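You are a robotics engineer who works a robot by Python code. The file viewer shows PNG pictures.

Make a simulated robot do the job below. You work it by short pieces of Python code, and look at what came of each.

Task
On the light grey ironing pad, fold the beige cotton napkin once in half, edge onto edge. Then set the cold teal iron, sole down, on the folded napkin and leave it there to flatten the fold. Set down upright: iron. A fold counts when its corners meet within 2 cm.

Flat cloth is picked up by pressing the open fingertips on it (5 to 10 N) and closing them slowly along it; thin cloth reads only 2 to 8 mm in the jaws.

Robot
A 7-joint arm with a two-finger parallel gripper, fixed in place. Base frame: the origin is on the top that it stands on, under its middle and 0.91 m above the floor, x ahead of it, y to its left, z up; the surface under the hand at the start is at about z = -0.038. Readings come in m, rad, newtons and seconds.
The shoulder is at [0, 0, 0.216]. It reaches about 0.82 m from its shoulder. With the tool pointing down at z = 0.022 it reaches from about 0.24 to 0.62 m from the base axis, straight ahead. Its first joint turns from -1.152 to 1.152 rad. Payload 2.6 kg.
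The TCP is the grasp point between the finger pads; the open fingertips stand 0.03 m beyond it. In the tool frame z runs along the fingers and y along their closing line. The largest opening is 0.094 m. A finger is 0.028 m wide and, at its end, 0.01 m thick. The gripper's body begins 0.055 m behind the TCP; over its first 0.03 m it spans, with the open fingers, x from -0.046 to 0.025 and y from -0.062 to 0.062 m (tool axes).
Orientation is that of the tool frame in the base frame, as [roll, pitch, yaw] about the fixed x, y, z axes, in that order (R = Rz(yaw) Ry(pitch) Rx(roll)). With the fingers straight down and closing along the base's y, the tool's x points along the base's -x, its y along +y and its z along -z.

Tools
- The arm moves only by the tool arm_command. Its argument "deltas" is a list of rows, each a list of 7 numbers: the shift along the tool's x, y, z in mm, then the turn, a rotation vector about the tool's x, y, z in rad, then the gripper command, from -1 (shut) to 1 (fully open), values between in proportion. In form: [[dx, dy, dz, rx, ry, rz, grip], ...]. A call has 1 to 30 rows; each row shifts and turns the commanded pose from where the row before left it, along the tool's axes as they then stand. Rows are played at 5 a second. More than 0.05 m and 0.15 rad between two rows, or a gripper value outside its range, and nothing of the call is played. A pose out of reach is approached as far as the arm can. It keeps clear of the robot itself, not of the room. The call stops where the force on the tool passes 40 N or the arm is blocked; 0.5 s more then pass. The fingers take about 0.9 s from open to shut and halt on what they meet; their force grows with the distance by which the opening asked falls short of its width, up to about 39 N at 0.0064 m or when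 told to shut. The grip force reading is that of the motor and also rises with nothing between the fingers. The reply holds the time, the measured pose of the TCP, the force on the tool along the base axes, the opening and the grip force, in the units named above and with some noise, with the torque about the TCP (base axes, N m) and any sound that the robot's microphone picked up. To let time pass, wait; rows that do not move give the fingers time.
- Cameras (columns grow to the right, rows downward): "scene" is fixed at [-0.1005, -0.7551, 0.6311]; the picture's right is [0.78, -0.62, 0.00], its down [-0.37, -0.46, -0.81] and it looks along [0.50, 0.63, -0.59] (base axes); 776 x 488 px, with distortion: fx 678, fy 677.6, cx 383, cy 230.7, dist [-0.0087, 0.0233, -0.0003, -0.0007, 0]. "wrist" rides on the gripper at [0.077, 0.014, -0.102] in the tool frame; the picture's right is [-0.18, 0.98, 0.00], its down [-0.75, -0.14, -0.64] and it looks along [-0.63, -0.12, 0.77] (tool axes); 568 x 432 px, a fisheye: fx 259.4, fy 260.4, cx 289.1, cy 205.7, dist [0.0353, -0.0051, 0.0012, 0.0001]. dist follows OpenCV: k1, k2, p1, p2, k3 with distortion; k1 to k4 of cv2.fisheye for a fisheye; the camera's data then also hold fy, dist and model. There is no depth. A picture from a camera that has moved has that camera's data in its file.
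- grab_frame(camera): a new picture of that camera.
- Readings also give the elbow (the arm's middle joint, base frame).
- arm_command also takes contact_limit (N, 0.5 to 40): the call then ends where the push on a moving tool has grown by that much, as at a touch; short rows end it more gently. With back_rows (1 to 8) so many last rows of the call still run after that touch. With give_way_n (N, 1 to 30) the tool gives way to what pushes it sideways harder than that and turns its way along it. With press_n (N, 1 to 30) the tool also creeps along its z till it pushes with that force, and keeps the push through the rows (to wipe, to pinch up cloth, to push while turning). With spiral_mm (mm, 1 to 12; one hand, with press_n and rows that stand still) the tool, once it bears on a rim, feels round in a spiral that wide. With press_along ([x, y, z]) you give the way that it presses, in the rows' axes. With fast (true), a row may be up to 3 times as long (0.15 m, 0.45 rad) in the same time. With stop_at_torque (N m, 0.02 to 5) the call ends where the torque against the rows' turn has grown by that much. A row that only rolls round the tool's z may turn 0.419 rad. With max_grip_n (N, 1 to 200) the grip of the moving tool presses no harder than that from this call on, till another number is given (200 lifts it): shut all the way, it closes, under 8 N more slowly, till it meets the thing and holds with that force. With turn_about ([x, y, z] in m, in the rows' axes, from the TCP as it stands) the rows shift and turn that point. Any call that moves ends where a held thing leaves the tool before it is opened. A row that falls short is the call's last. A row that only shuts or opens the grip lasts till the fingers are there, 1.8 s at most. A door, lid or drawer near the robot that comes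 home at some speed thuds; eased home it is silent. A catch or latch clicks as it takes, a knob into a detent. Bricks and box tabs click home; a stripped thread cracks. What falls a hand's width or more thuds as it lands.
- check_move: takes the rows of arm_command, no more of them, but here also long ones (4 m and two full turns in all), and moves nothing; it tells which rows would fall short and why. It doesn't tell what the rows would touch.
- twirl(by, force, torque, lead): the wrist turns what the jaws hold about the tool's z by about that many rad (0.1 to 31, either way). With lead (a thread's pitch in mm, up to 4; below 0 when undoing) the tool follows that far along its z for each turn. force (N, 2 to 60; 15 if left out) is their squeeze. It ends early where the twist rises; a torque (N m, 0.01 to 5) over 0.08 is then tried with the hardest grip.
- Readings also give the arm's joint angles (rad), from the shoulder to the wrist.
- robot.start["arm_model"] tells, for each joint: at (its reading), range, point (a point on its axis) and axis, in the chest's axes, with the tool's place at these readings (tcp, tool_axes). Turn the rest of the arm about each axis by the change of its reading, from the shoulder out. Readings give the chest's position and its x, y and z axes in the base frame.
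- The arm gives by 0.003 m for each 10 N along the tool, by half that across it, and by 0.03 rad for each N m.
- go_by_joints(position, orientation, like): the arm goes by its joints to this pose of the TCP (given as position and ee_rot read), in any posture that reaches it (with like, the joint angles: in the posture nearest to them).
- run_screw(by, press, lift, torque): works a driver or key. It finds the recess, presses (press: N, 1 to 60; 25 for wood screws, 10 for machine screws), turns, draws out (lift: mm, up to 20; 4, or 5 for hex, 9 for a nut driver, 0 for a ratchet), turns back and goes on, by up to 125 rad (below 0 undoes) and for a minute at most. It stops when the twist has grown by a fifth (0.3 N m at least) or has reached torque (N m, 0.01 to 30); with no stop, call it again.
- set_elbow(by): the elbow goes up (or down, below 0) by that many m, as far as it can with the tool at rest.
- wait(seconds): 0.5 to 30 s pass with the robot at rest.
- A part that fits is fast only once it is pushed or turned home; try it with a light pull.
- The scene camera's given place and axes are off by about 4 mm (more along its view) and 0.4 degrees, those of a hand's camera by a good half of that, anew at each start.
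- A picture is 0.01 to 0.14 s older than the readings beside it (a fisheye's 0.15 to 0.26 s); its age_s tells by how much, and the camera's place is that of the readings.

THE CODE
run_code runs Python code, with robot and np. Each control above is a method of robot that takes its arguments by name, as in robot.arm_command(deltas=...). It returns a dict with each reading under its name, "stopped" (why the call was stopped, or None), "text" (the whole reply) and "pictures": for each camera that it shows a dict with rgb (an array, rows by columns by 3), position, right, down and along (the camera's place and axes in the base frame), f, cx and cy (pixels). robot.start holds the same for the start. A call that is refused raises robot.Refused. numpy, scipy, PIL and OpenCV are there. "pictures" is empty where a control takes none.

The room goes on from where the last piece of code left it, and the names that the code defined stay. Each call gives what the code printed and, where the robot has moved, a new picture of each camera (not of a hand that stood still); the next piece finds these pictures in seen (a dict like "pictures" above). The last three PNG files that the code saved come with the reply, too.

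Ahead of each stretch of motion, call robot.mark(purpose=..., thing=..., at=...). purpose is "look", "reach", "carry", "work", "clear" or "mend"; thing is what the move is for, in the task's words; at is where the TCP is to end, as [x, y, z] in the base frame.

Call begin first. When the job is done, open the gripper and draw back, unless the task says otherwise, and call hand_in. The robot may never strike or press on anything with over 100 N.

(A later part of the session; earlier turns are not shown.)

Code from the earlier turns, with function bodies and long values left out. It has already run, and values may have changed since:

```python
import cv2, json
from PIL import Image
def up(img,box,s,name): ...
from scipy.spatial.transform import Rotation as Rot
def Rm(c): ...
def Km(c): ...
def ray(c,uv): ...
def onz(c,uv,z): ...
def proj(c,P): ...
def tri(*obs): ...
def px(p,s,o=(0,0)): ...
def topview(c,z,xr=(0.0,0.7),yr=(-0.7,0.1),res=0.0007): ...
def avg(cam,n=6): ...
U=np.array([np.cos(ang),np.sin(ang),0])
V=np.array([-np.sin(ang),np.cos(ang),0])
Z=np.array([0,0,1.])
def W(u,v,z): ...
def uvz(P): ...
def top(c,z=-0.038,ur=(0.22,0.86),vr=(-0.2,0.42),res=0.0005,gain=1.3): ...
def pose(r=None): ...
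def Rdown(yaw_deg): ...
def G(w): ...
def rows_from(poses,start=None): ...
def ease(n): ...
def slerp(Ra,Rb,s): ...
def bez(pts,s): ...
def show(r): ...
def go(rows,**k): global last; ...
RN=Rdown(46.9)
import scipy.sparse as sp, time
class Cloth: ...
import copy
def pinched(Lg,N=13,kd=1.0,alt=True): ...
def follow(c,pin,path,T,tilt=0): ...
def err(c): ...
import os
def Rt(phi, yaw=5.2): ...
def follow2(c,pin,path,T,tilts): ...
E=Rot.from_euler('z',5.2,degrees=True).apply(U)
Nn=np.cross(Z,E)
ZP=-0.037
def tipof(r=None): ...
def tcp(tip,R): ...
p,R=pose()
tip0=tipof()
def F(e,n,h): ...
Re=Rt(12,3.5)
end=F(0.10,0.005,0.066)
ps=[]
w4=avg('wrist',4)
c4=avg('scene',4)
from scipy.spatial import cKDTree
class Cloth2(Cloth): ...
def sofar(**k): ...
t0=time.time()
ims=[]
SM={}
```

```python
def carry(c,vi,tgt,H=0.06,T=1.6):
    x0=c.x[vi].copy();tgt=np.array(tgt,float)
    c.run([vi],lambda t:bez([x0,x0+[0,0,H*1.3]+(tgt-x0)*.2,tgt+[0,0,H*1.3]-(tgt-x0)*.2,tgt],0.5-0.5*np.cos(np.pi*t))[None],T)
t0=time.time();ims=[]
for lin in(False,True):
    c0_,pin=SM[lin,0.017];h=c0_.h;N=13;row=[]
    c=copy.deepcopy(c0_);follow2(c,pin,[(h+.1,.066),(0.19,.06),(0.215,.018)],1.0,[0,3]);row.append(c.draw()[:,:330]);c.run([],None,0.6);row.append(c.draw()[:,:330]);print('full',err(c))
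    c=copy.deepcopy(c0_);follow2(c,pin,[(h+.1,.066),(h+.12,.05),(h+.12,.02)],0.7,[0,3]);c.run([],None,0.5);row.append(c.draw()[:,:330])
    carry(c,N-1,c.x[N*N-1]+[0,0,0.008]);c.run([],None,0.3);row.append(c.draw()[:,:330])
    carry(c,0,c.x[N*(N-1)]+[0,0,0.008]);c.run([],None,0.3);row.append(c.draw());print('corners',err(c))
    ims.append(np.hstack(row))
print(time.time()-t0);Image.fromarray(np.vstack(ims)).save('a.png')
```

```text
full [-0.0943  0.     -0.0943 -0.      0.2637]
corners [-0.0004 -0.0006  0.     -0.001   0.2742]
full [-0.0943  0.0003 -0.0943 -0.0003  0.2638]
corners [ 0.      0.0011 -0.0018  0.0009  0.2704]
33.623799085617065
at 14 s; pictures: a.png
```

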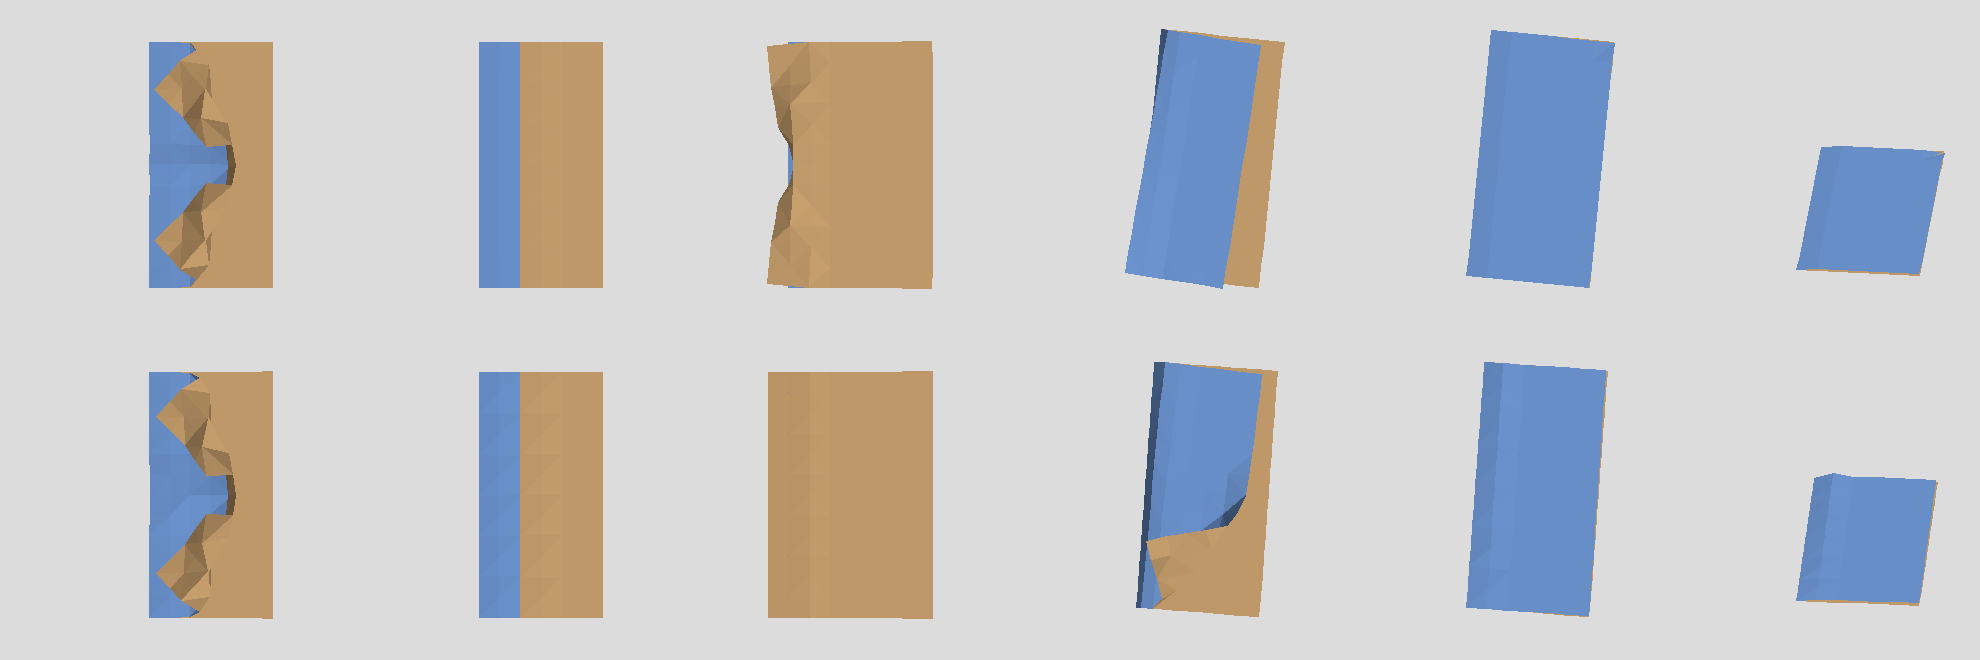

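```python
t0=time.time();ims=[];REL={}
for lin in(False,True):
    c0_,pin=sofar(N=15,Lg=0.016,lin=lin);h=c0_.h;N=15;row=[c0_.draw()[:,:330]]
    for nm,path in [('here',[(h+.1,.066),(h+.1,.03)]),('b30',[(h+.1,.066),(h+.08,.06),(h+.07,.035)]),('b50',[(h+.1,.066),(h+.06,.06),(h+.05,.035)]),('b75',[(h+.1,.066),(h+.04,.06),(h+.025,.03)]),('b95',[(h+.1,.066),(h+.03,.06),(h+.005,.02)])]:
        c=copy.deepcopy(c0_);follow2(c,pin,path,0.8,[0,-12]);c.run([],None,0.5);row.append(c.draw()[:,:330]);REL[lin,nm]=c;print(lin,nm,c.x[0],c.x[N-1],c.x[-1])
    ims.append(np.hstack(row))
print(time.time()-t0);Image.fromarray(np.vstack(ims)).save('a.png')
```

```text
False here [ 0.0695 -0.1338  0.    ] [0.0693 0.1337 0.    ] [0.2675 0.1416 0.    ]
False b30 [ 0.0358 -0.0834  0.    ] [0.0357 0.084  0.    ] [0.2675 0.1416 0.    ]
False b50 [ 0.0415 -0.0846  0.    ] [0.0417 0.0844 0.    ] [0.2675 0.1416 0.    ]
False b75 [ 0.0339 -0.0904  0.    ] [0.0339 0.09   0.    ] [0.2675 0.1416 0.    ]
False b95 [ 0.0256 -0.1001  0.    ] [0.0254 0.1002 0.    ] [0.2676 0.1416 0.    ]
True here [ 0.0706 -0.1319  0.    ] [0.072  0.1325 0.    ] [0.2678 0.1415 0.    ]
True b30 [ 0.0438 -0.0965  0.    ] [0.0492 0.0995 0.    ] [0.2678 0.1415 0.    ]
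True b50 [ 0.036  -0.0831  0.    ] [0.0369 0.081  0.    ] [0.2678 0.1415 0.    ]
True b75 [-0.002  -0.0963  0.    ] [-0.0022  0.0969  0.    ] [0.2678 0.1415 0.    ]
True b95 [ 0.0374 -0.0781  0.    ] [0.0388 0.0786 0.    ] [0.2673 0.1417 0.    ]
51.116668701171875
at 14 s; pictures: a.png
```

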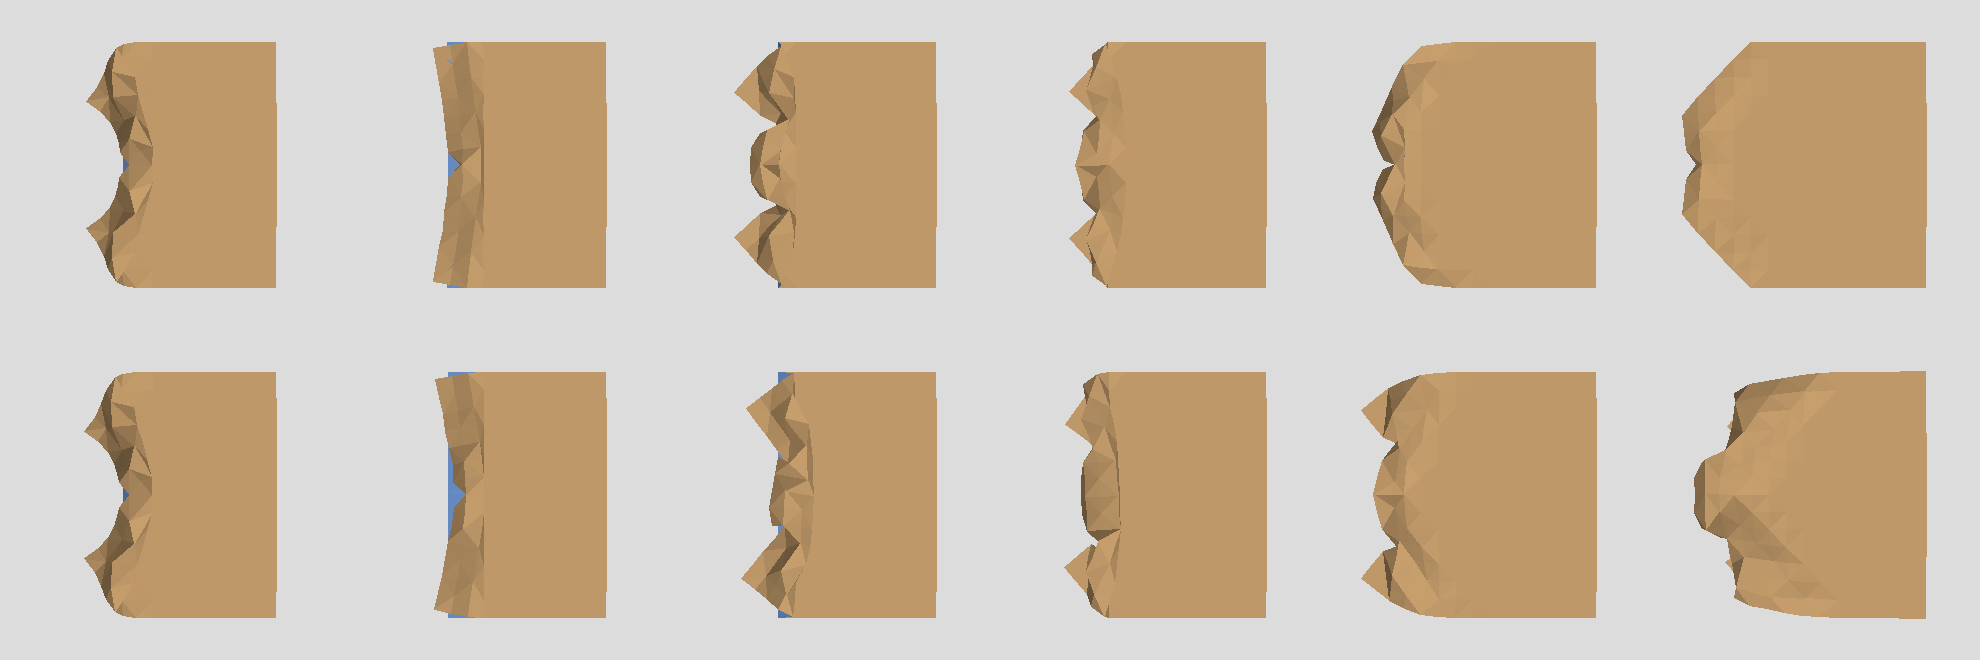

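```python
p,R=pose(); t1=tipof(); Re=Rt(0,3.5); end=F(0.076,0.004,0.034)
robot.mark(purpose='mend',thing='beige cotton napkin',at=list(map(float,tcp(end,Re))))
ps=[]
for s in ease(6):
    Q=slerp(R,Re,s); ps.append((tcp(bez([t1,F(0.083,0.004,0.058),end],s),Q),Q,-1))
go(rows_from(ps))
def look(box=(300,225,620,465),ur=(0.27,0.67),vr=(-0.15,0.25)):
    w=avg('wrist',4); c=avg('scene',4)
    up(c['rgb'],box,4,'a.png'); Image.fromarray(np.hstack([top(c,ur=ur,vr=vr),top(w,ur=ur,vr=vr)])).save('b.png'); up(w['rgb'],(0,0,568,330),3,'c.png')
    return c,w
c5,w5=look()
```

```text
stopped None t 15.9 uvz [0.4294 0.0504 0.0253] rot [3.139, 0.002, -2.263] F [0.5, 0.0, 1.1] M [0.01, 0.01, -0.02] w 0.0016 gf 39.2 q [0.74, 0.661, 0.131, 1.782, -0.335, 0.824, -1.641]
  > joints allow a turn about the tool's z of: [6.283, -1.571]
at 16 s; pictures: scene, wrist, a.png, b.png, c.png
```

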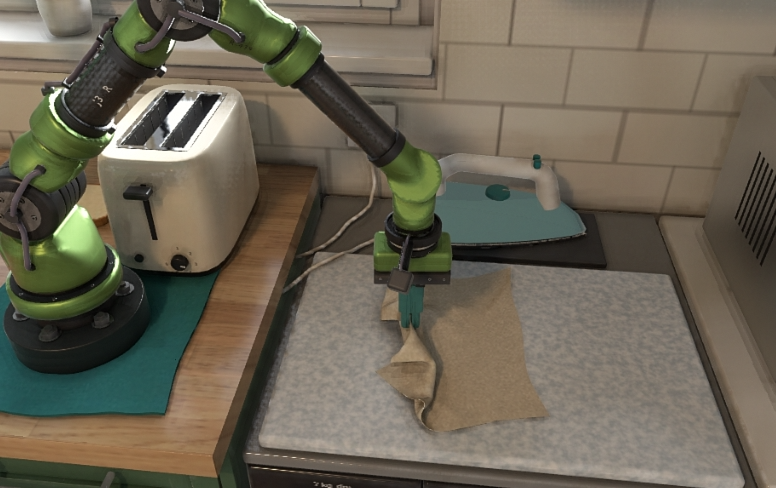

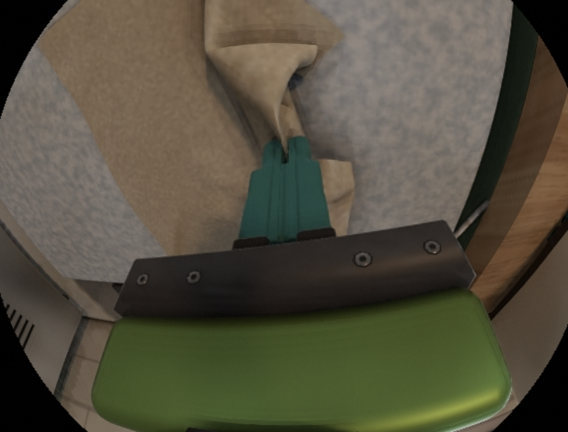

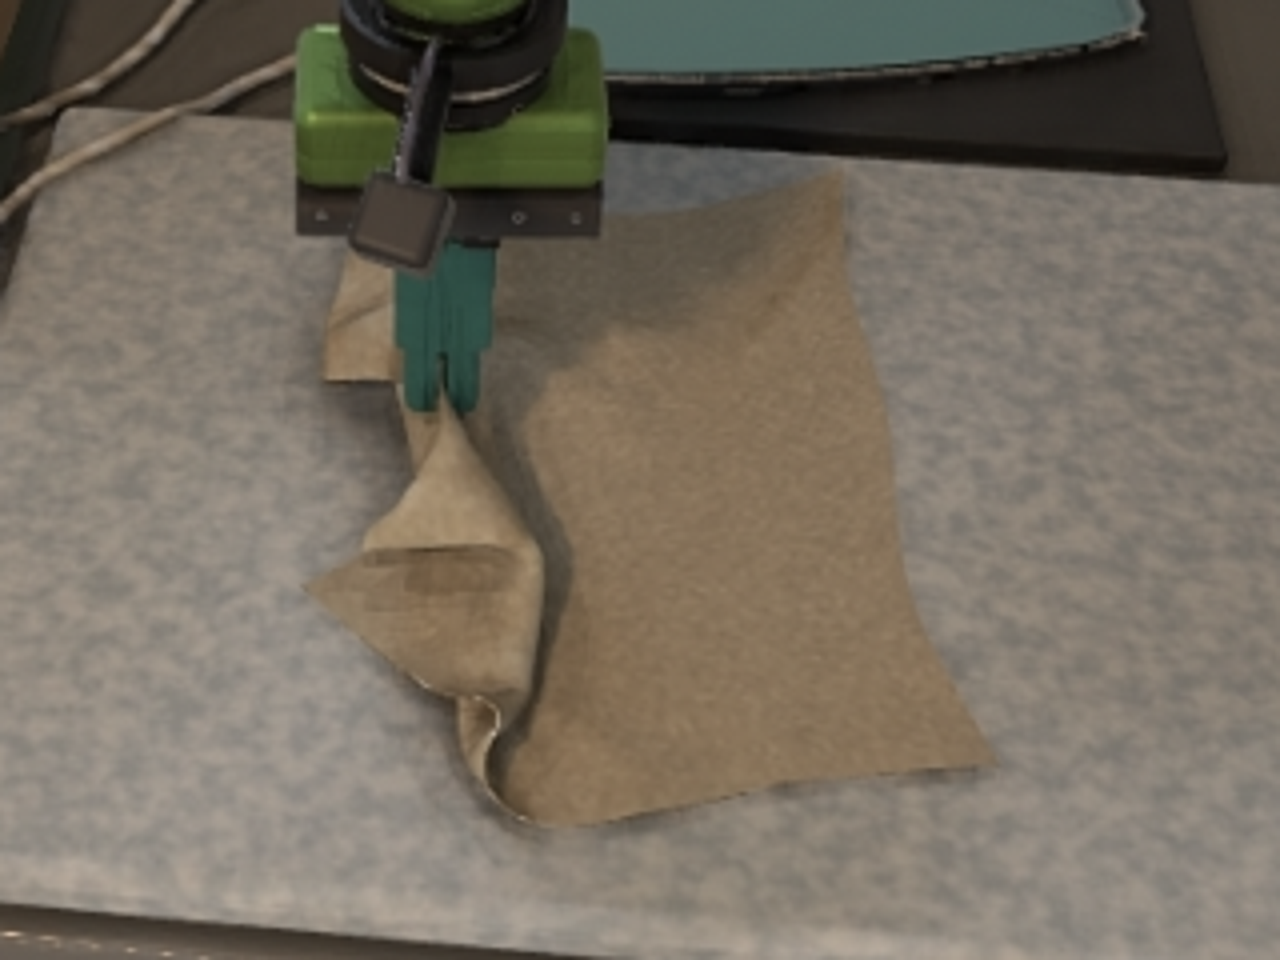

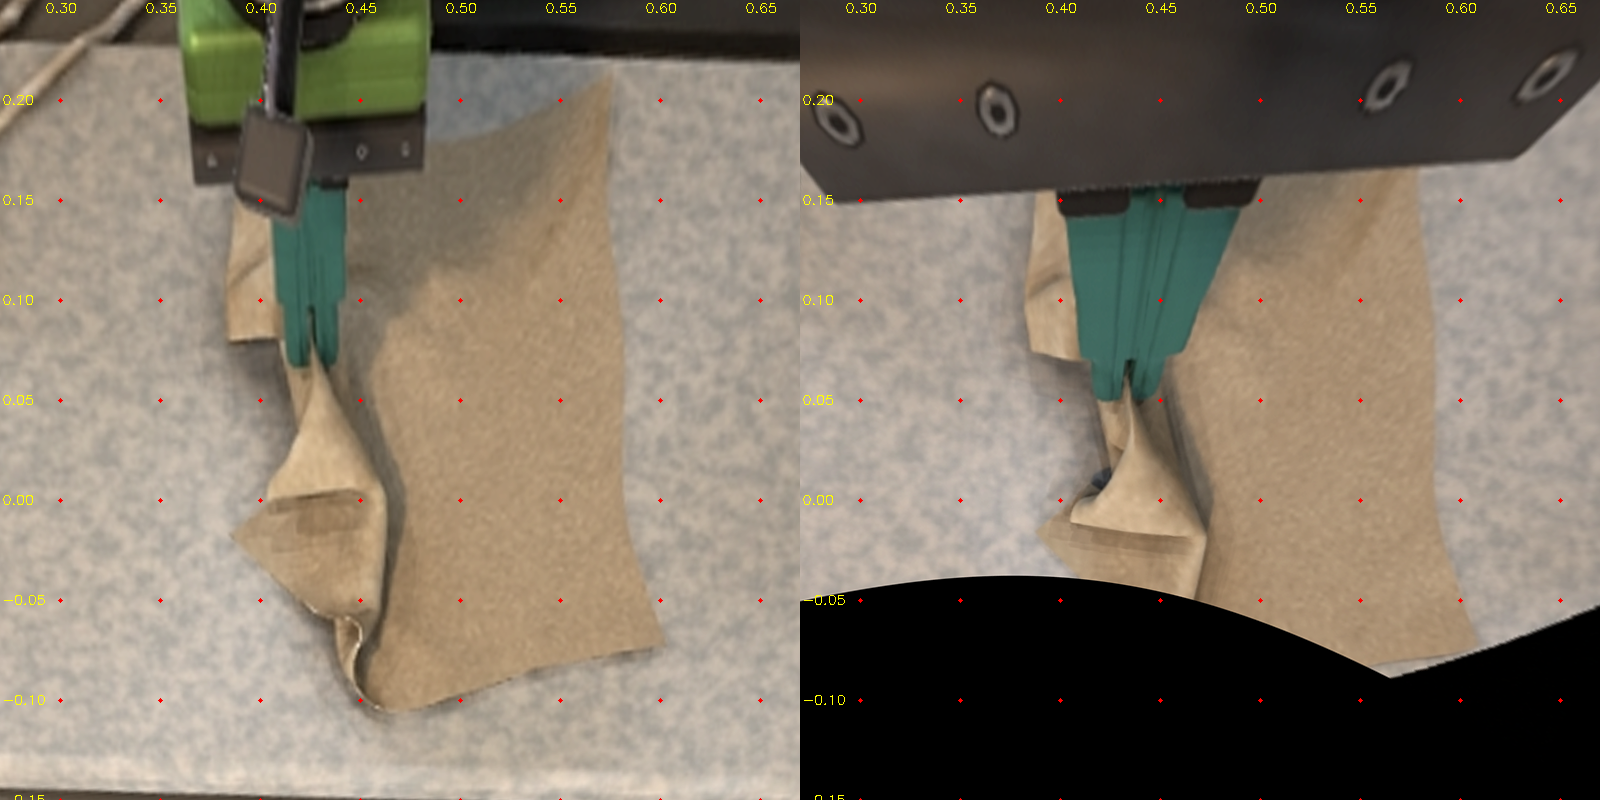

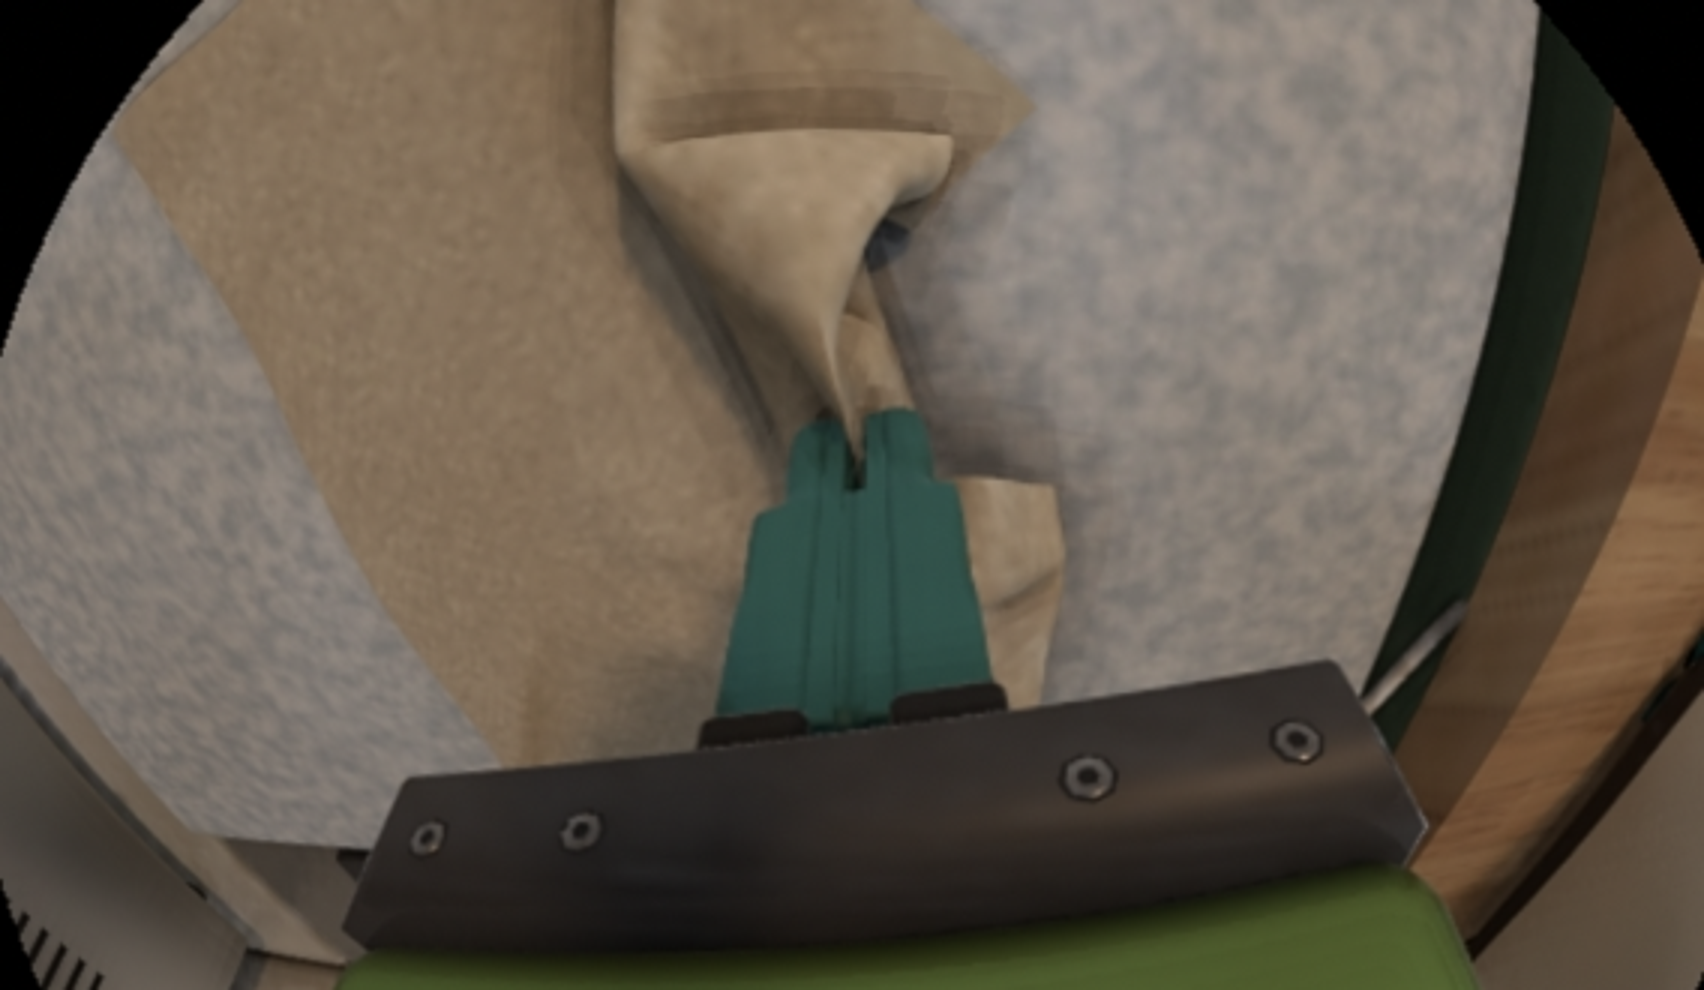

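```python
p,R=pose(); robot.mark(purpose='clear',thing='beige cotton napkin',at=list(map(float,p+Z*0.05)))
g=G(0.04)
go(rows_from([(p,R,G(0.02)),(p+Z*0.003,R,g),(p+Z*0.015,R,g),(p+Z*0.035,R,g),(p+Z*0.05,R,g)]))
c6,w6=look()
```

```text
stopped None t 17.9 uvz [0.4288 0.0492 0.0776] rot [3.139, 0.002, -2.263] F [0.9, -0.2, 0.8] M [0.01, 0.03, 0.02] w 0.0401 gf 0.0 q [0.75, 0.552, 0.143, 1.763, -0.356, 0.974, -1.702]
  > joints allow a turn about the tool's z of: [6.283, -1.571]
at 18 s; pictures: scene, wrist, a.png, b.png, c.png
```

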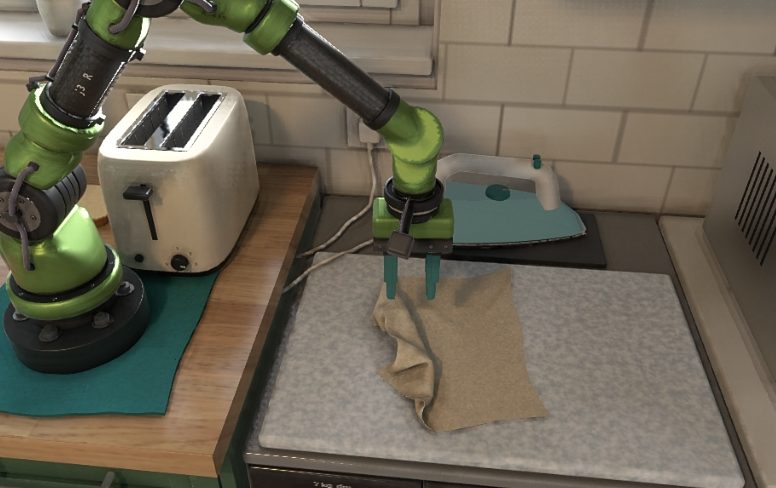

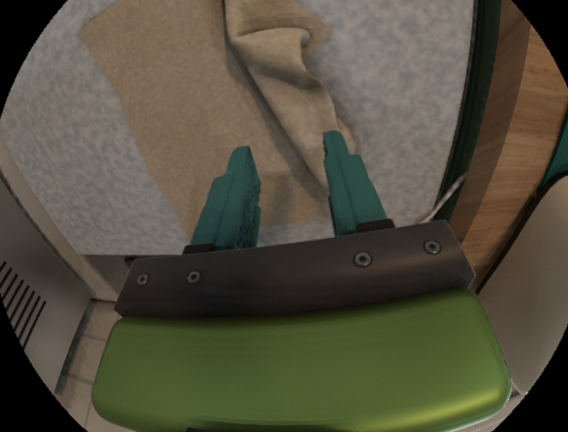

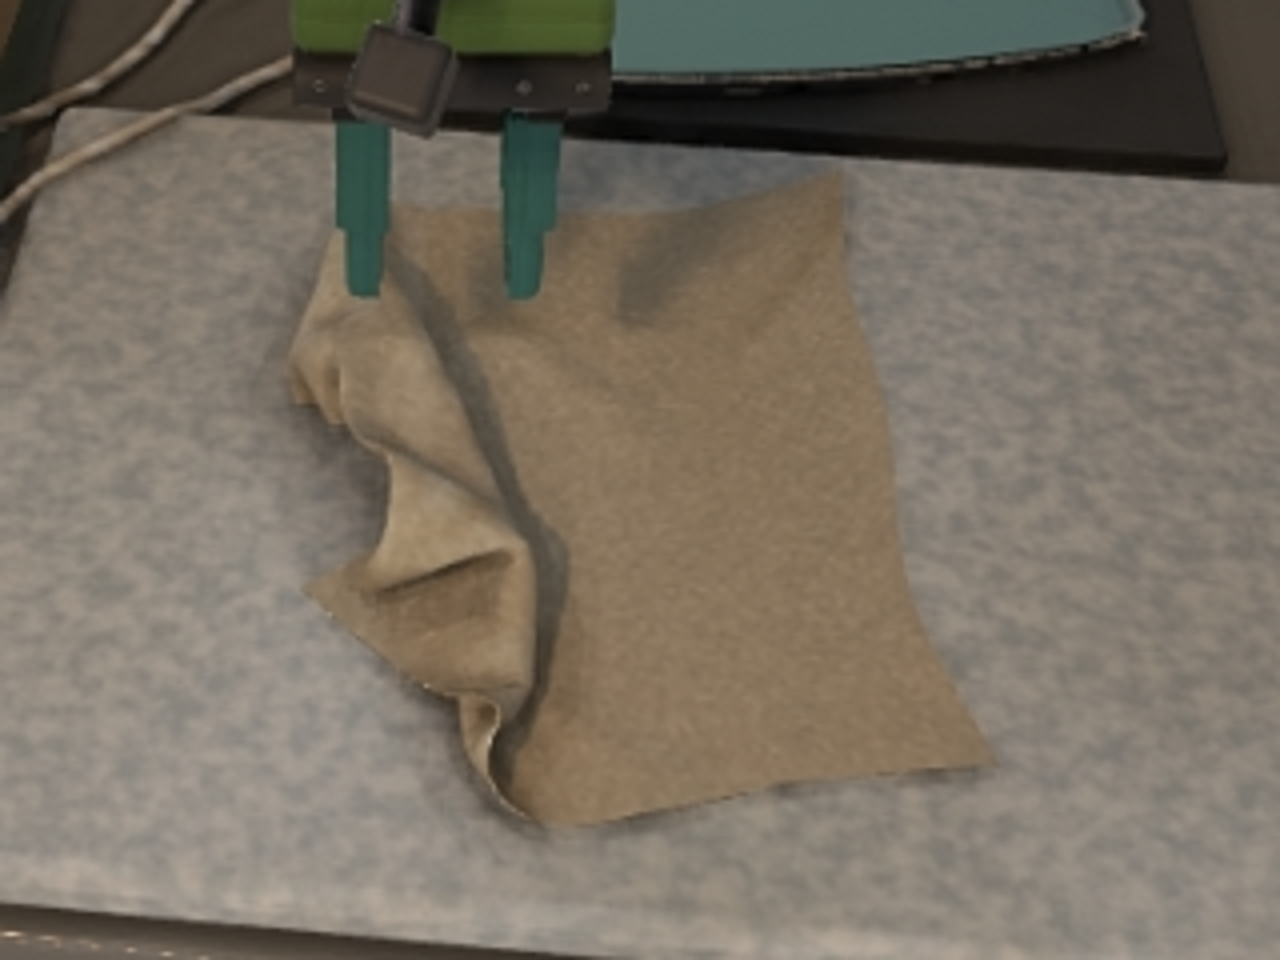

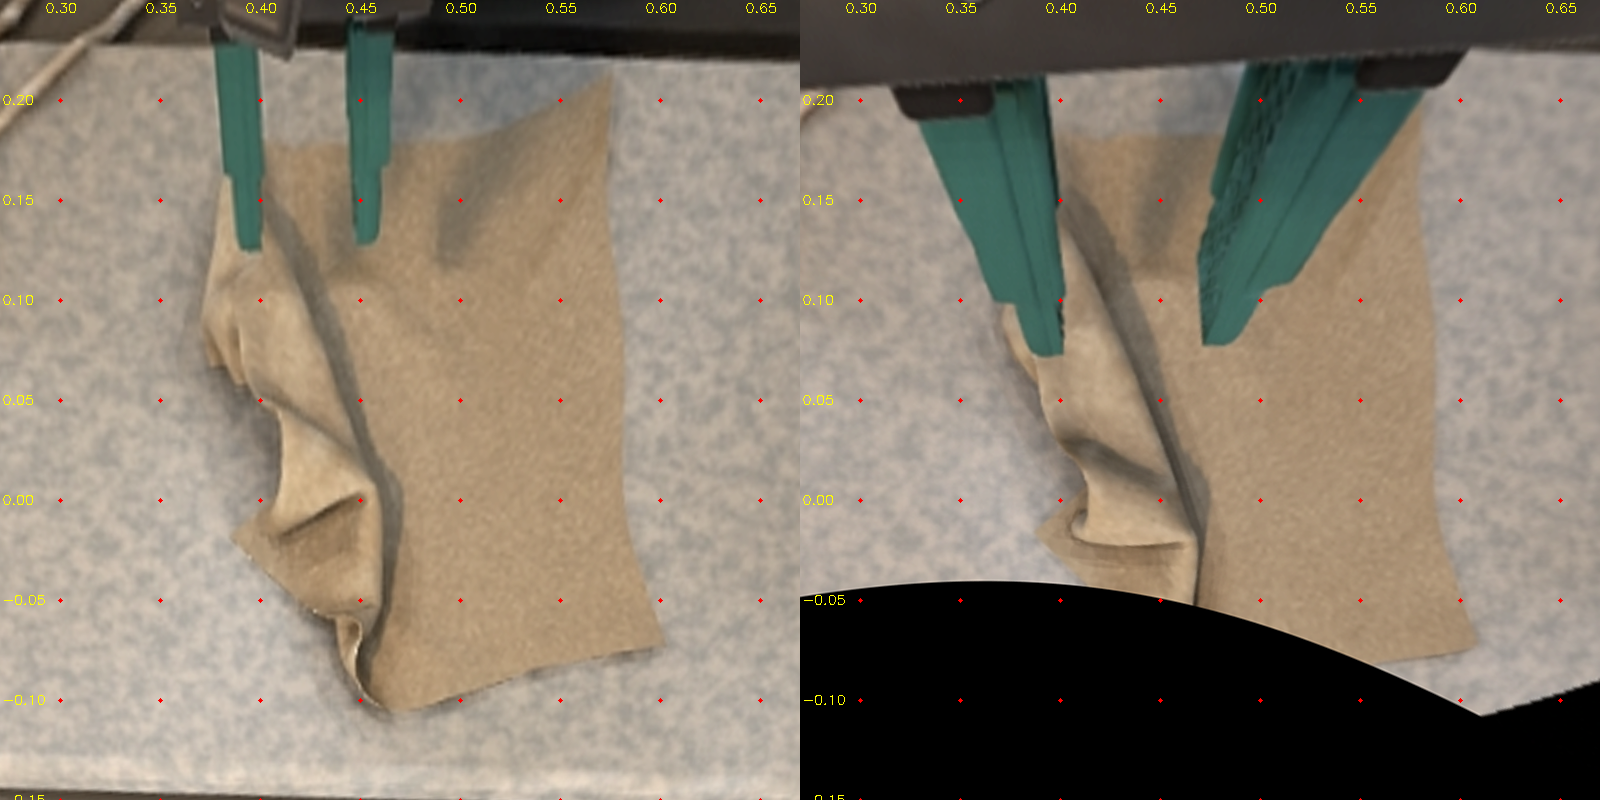

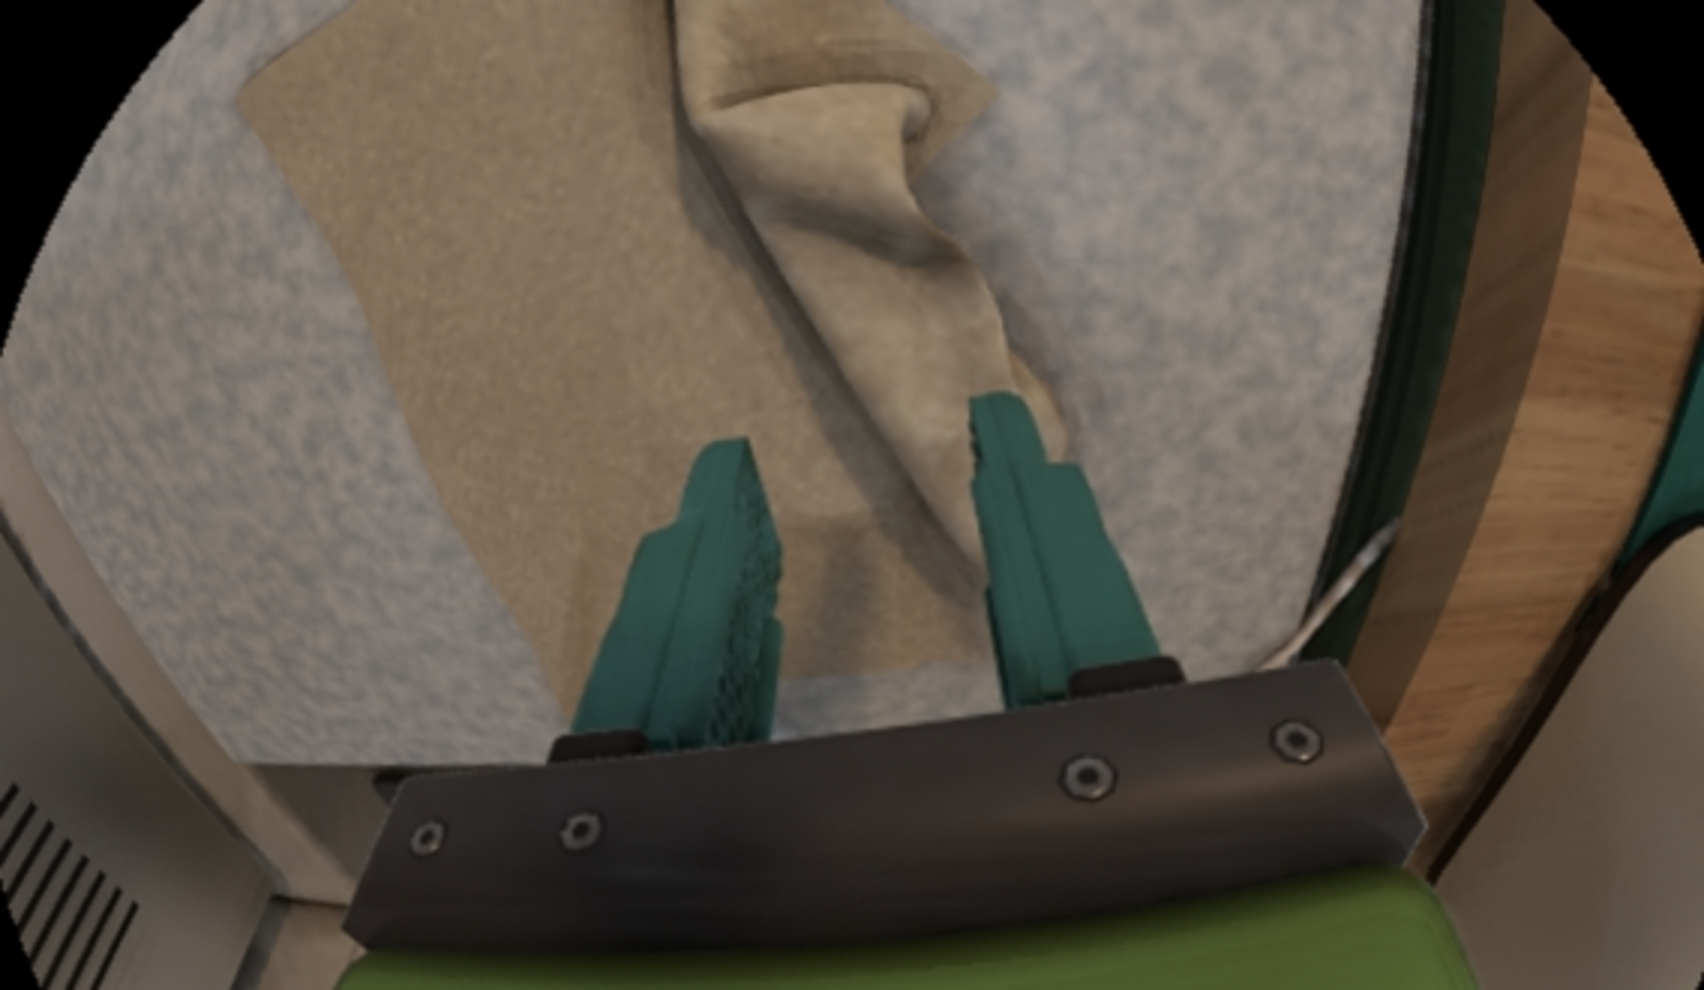

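```python
Dp,e=tri((c6,px((304,589),4,(300,225))),(w6,px((1000,95),3))); print(uvz(Dp),e)
Dp=onz(c6,px((304,589),4,(300,225)),-0.038); print(uvz(Dp), uvz(onz(w6,px((1000,95),3),-0.038)))
def dirv(a): return U*np.cos(np.radians(a))+V*np.sin(np.radians(a))
Dp=W(0.387,-0.0175,0); a=-40; wD=0.038
cen=Dp+dirv(a)*(0.006+wD/2)+dirv(a+90)*0.002; cen[2]=0.026
RD=Rt(0,a); p,R=pose()
robot.mark(purpose='reach',thing='beige cotton napkin',at=[float(cen[0]),float(cen[1]),-0.007])
ps=[(bez([p,cen+Z*0.045,cen],s),slerp(R,RD,min(1,s*1.05)),G(0.04)) for s in ease(9)]
rows=rows_from(ps); print(uvz(cen),np.abs(np.array(rows)).max(0))
go(rows)
c7,w7=look()
def fingers(cen,a,w,z=-0.038):
    out=[]
    for sg in(-1,1):
        out.append(np.array([cen*[1,1,0]+z*Z+dirv(a)*sg*(w/2+t)+dirv(a+90)*b for t,b in[(0,-.014),(0,.014),(.01,.014),(.01,-.014)]]))
    return out
def overlay(c,polys,box,s):
    x0,y0,x1,y1=box; im=np.array(Image.fromarray(c['rgb'][y0:y1,x0:x1]).resize(((x1-x0)*s,(y1-y0)*s),Image.BICUBIC))
    for P in polys: cv2.polylines(im,[((proj(c,P)-[x0,y0]+.5)*s).astype(np.int32)],True,(255,0,0),1)
    return im
Image.fromarray(overlay(w7,fingers(cen,a,0.04),(160,20,420,240),6)).save('c.png')
```

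```text
[ 0.3857 -0.015  -0.0421] [0.0004 0.0004]
[ 0.3857 -0.0186 -0.038 ] [ 0.3867 -0.0152 -0.038 ]
[ 0.4074 -0.032   0.026 ] [18.1971  4.0497 10.5241  0.0006  0.0002  0.1382  0.1489]
stopped None t 20.1 uvz [ 0.4071 -0.0337  0.0254] rot [-3.139, -0.001, -3.023] F [0.1, -0.1, -1.0] M [0.01, -0.02, 0.02] w 0.0401 gf 0.1 q [0.792, 0.604, -0.049, 1.887, -0.152, 0.754, -1.182]
  > joints allow a turn about the tool's z of: [6.109, -2.094]
at 20 s; pictures: scene, wrist, a.png, b.png, c.png
```

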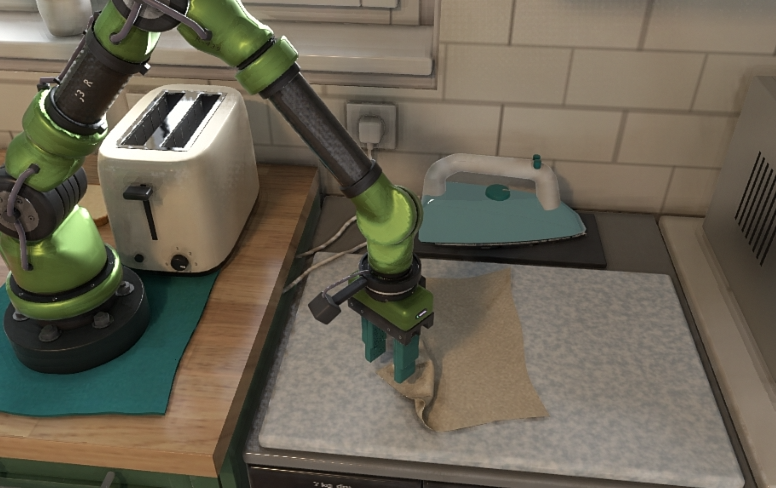

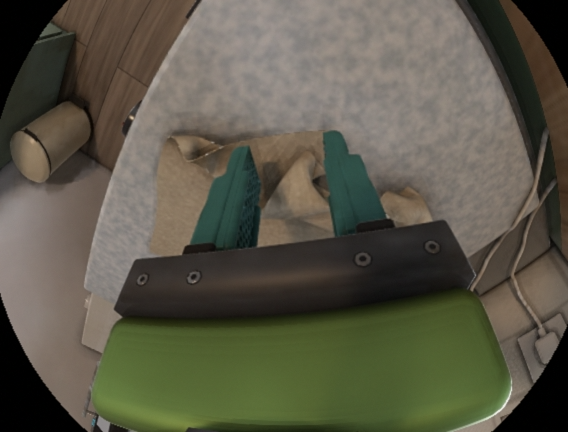

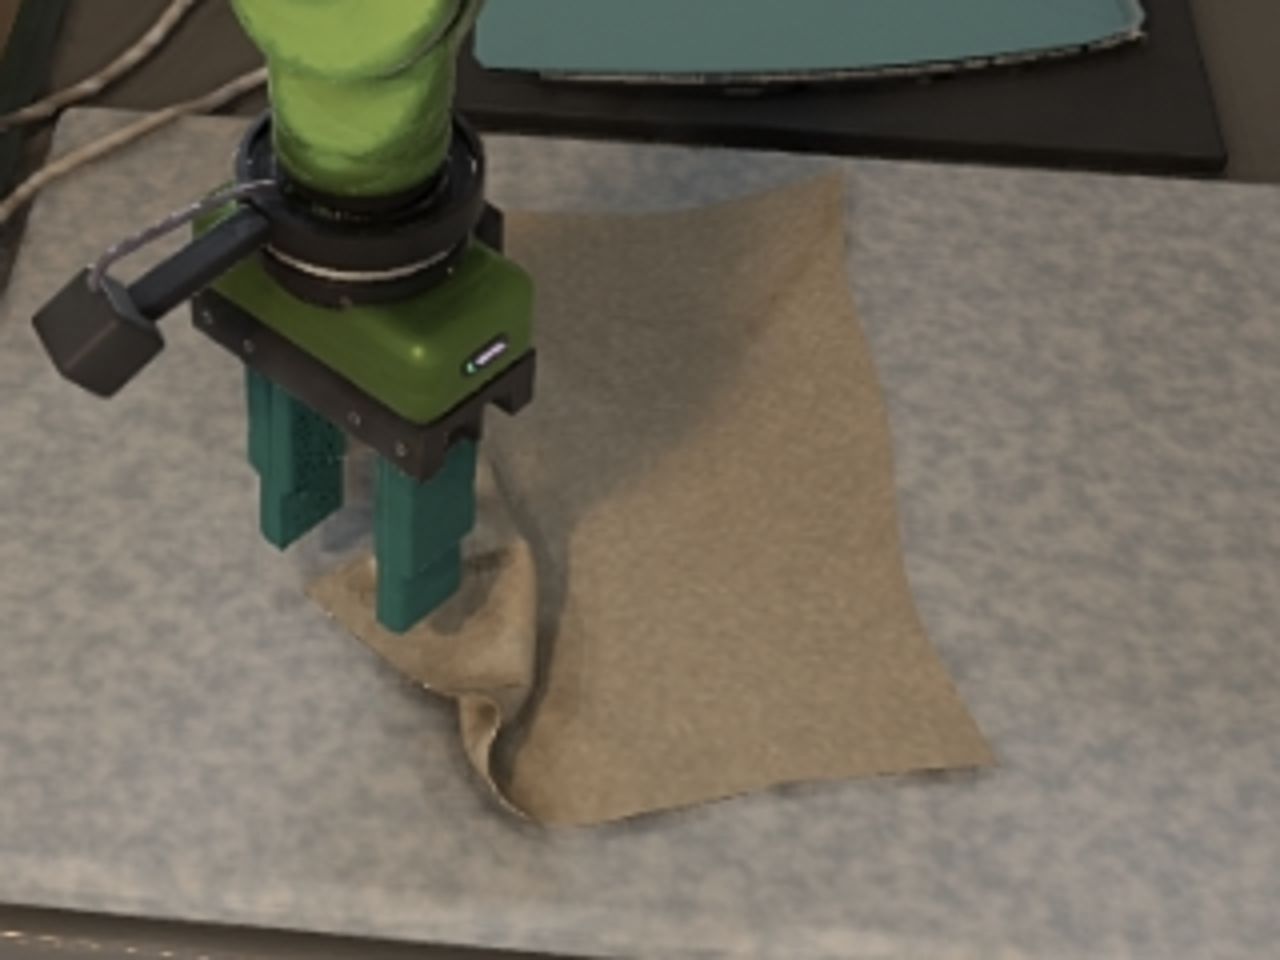

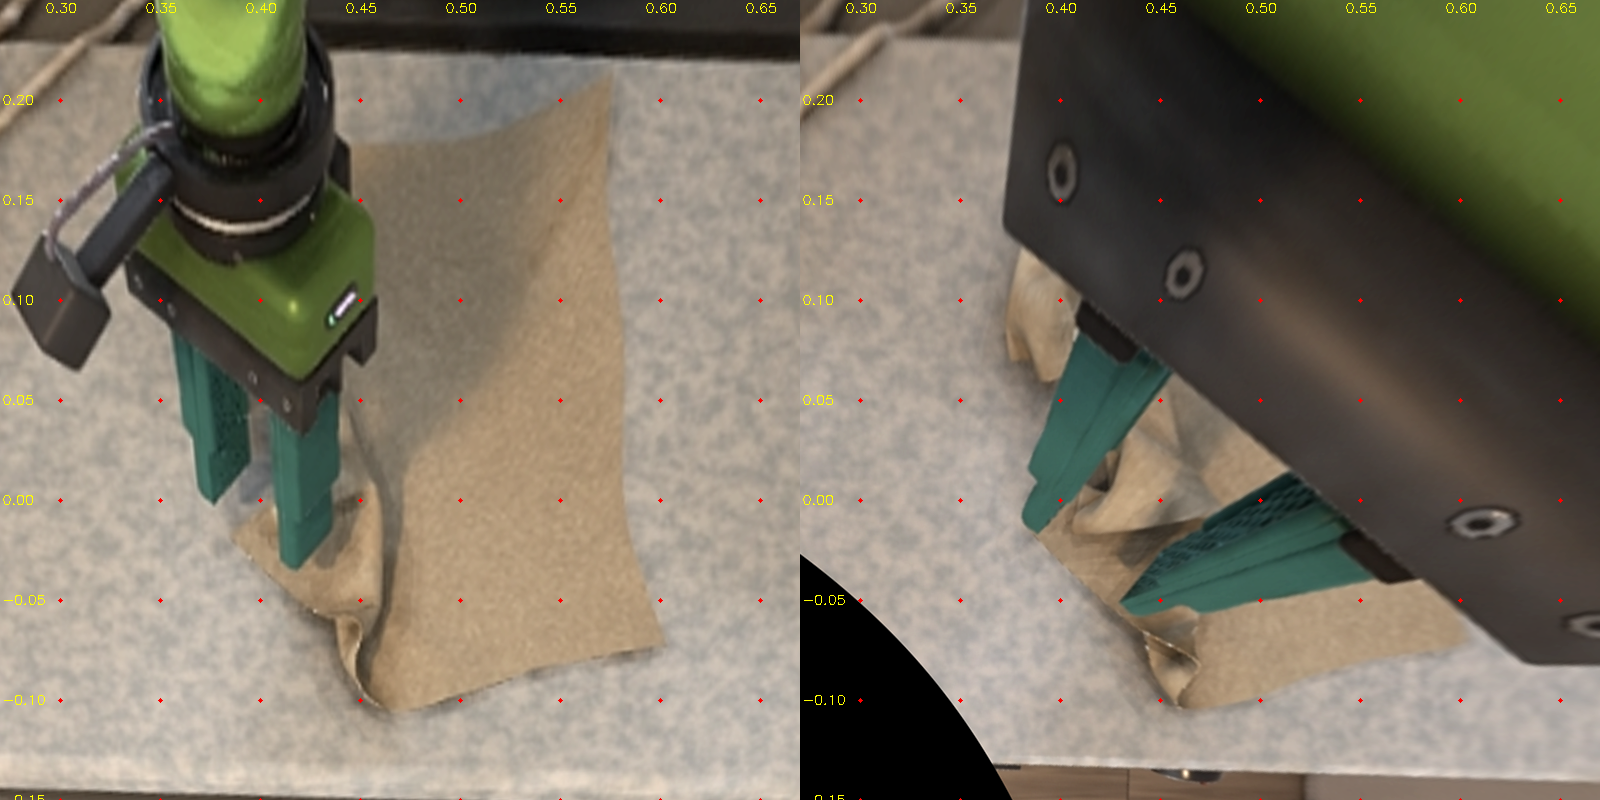

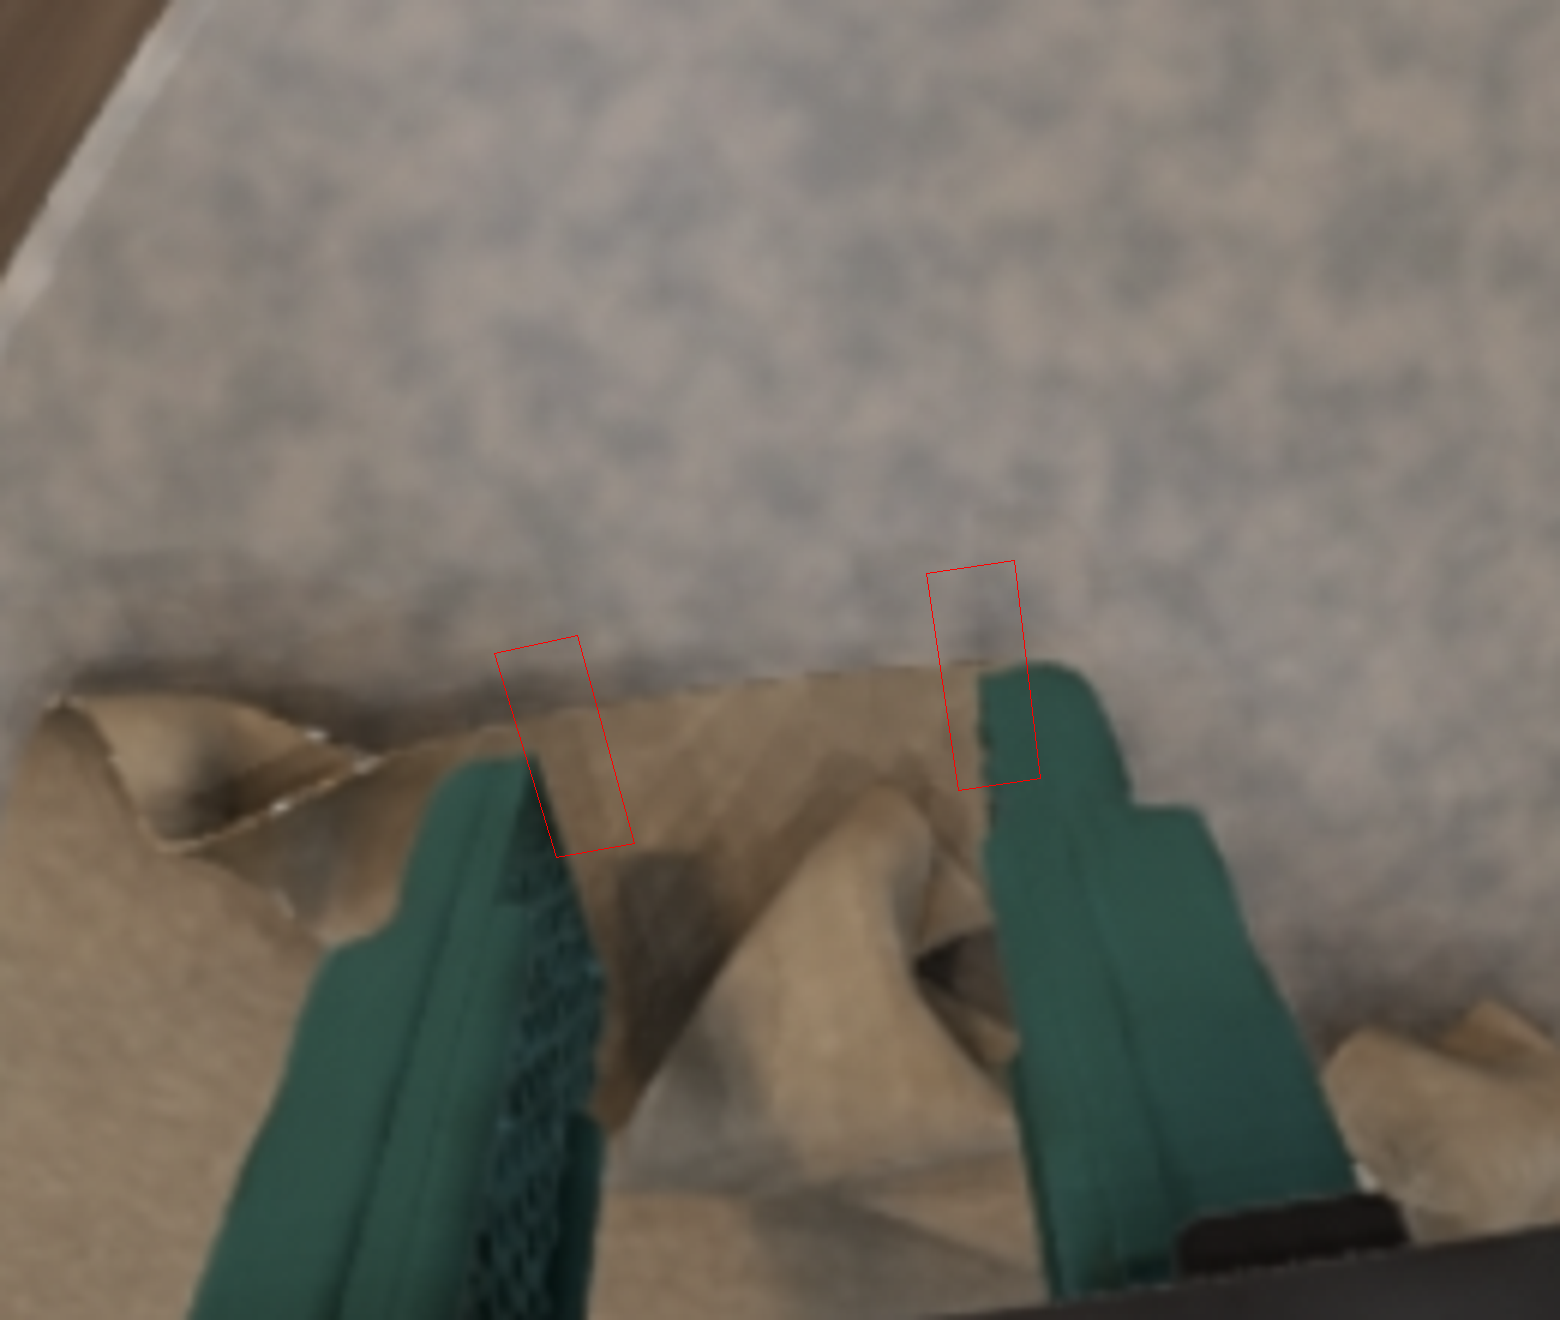

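```python
def loc(P): d=P-Dp; return np.array([d@dirv(a),d@dirv(a+90),P[2]+0.038])
for k,o in {'pleat tip':[(w7,px((890,790),6,(160,20))),(w6,px((925,98),3)),(c6,px((375,588),4,(300,225)))],'pleat root':[(w7,px((612,1135),6,(160,20))),(w6,px((712,108),3)),(c6,px((512,550),4,(300,225)))],
  'A':[(w7,px((1487,1000),6,(160,20))),(c6,px((296,404),4,(300,225)))]}.items():
    P,e=tri(*o); print(k,uvz(P),loc(P),e)
for q in [(980,662),(800,676),(600,705),(400,752)]: print(loc(onz(w7,px(q,6,(160,20)),-0.038)))
print(loc(pose()[0]))
```

```text
pleat tip [ 0.4072 -0.0152 -0.039 ] [ 0.014   0.0147 -0.001 ] [0.001  0.0012 0.0015]
pleat root [ 0.4537 -0.021  -0.0116] [0.0534 0.0402 0.0264] [0.0018 0.003  0.0014]
A [ 0.3753  0.0717 -0.0413] [-0.0663  0.0608 -0.0033] [0.0012 0.0012]
[ 0.0003 -0.0002 -0.    ]
[ 0.021 -0.002 -0.   ]
[ 0.0446 -0.0029 -0.    ]
[ 0.0698 -0.0021 -0.    ]
[0.0258 0.0005 0.0634]
at 20 s; pictures: none, as the robot has not moved
```

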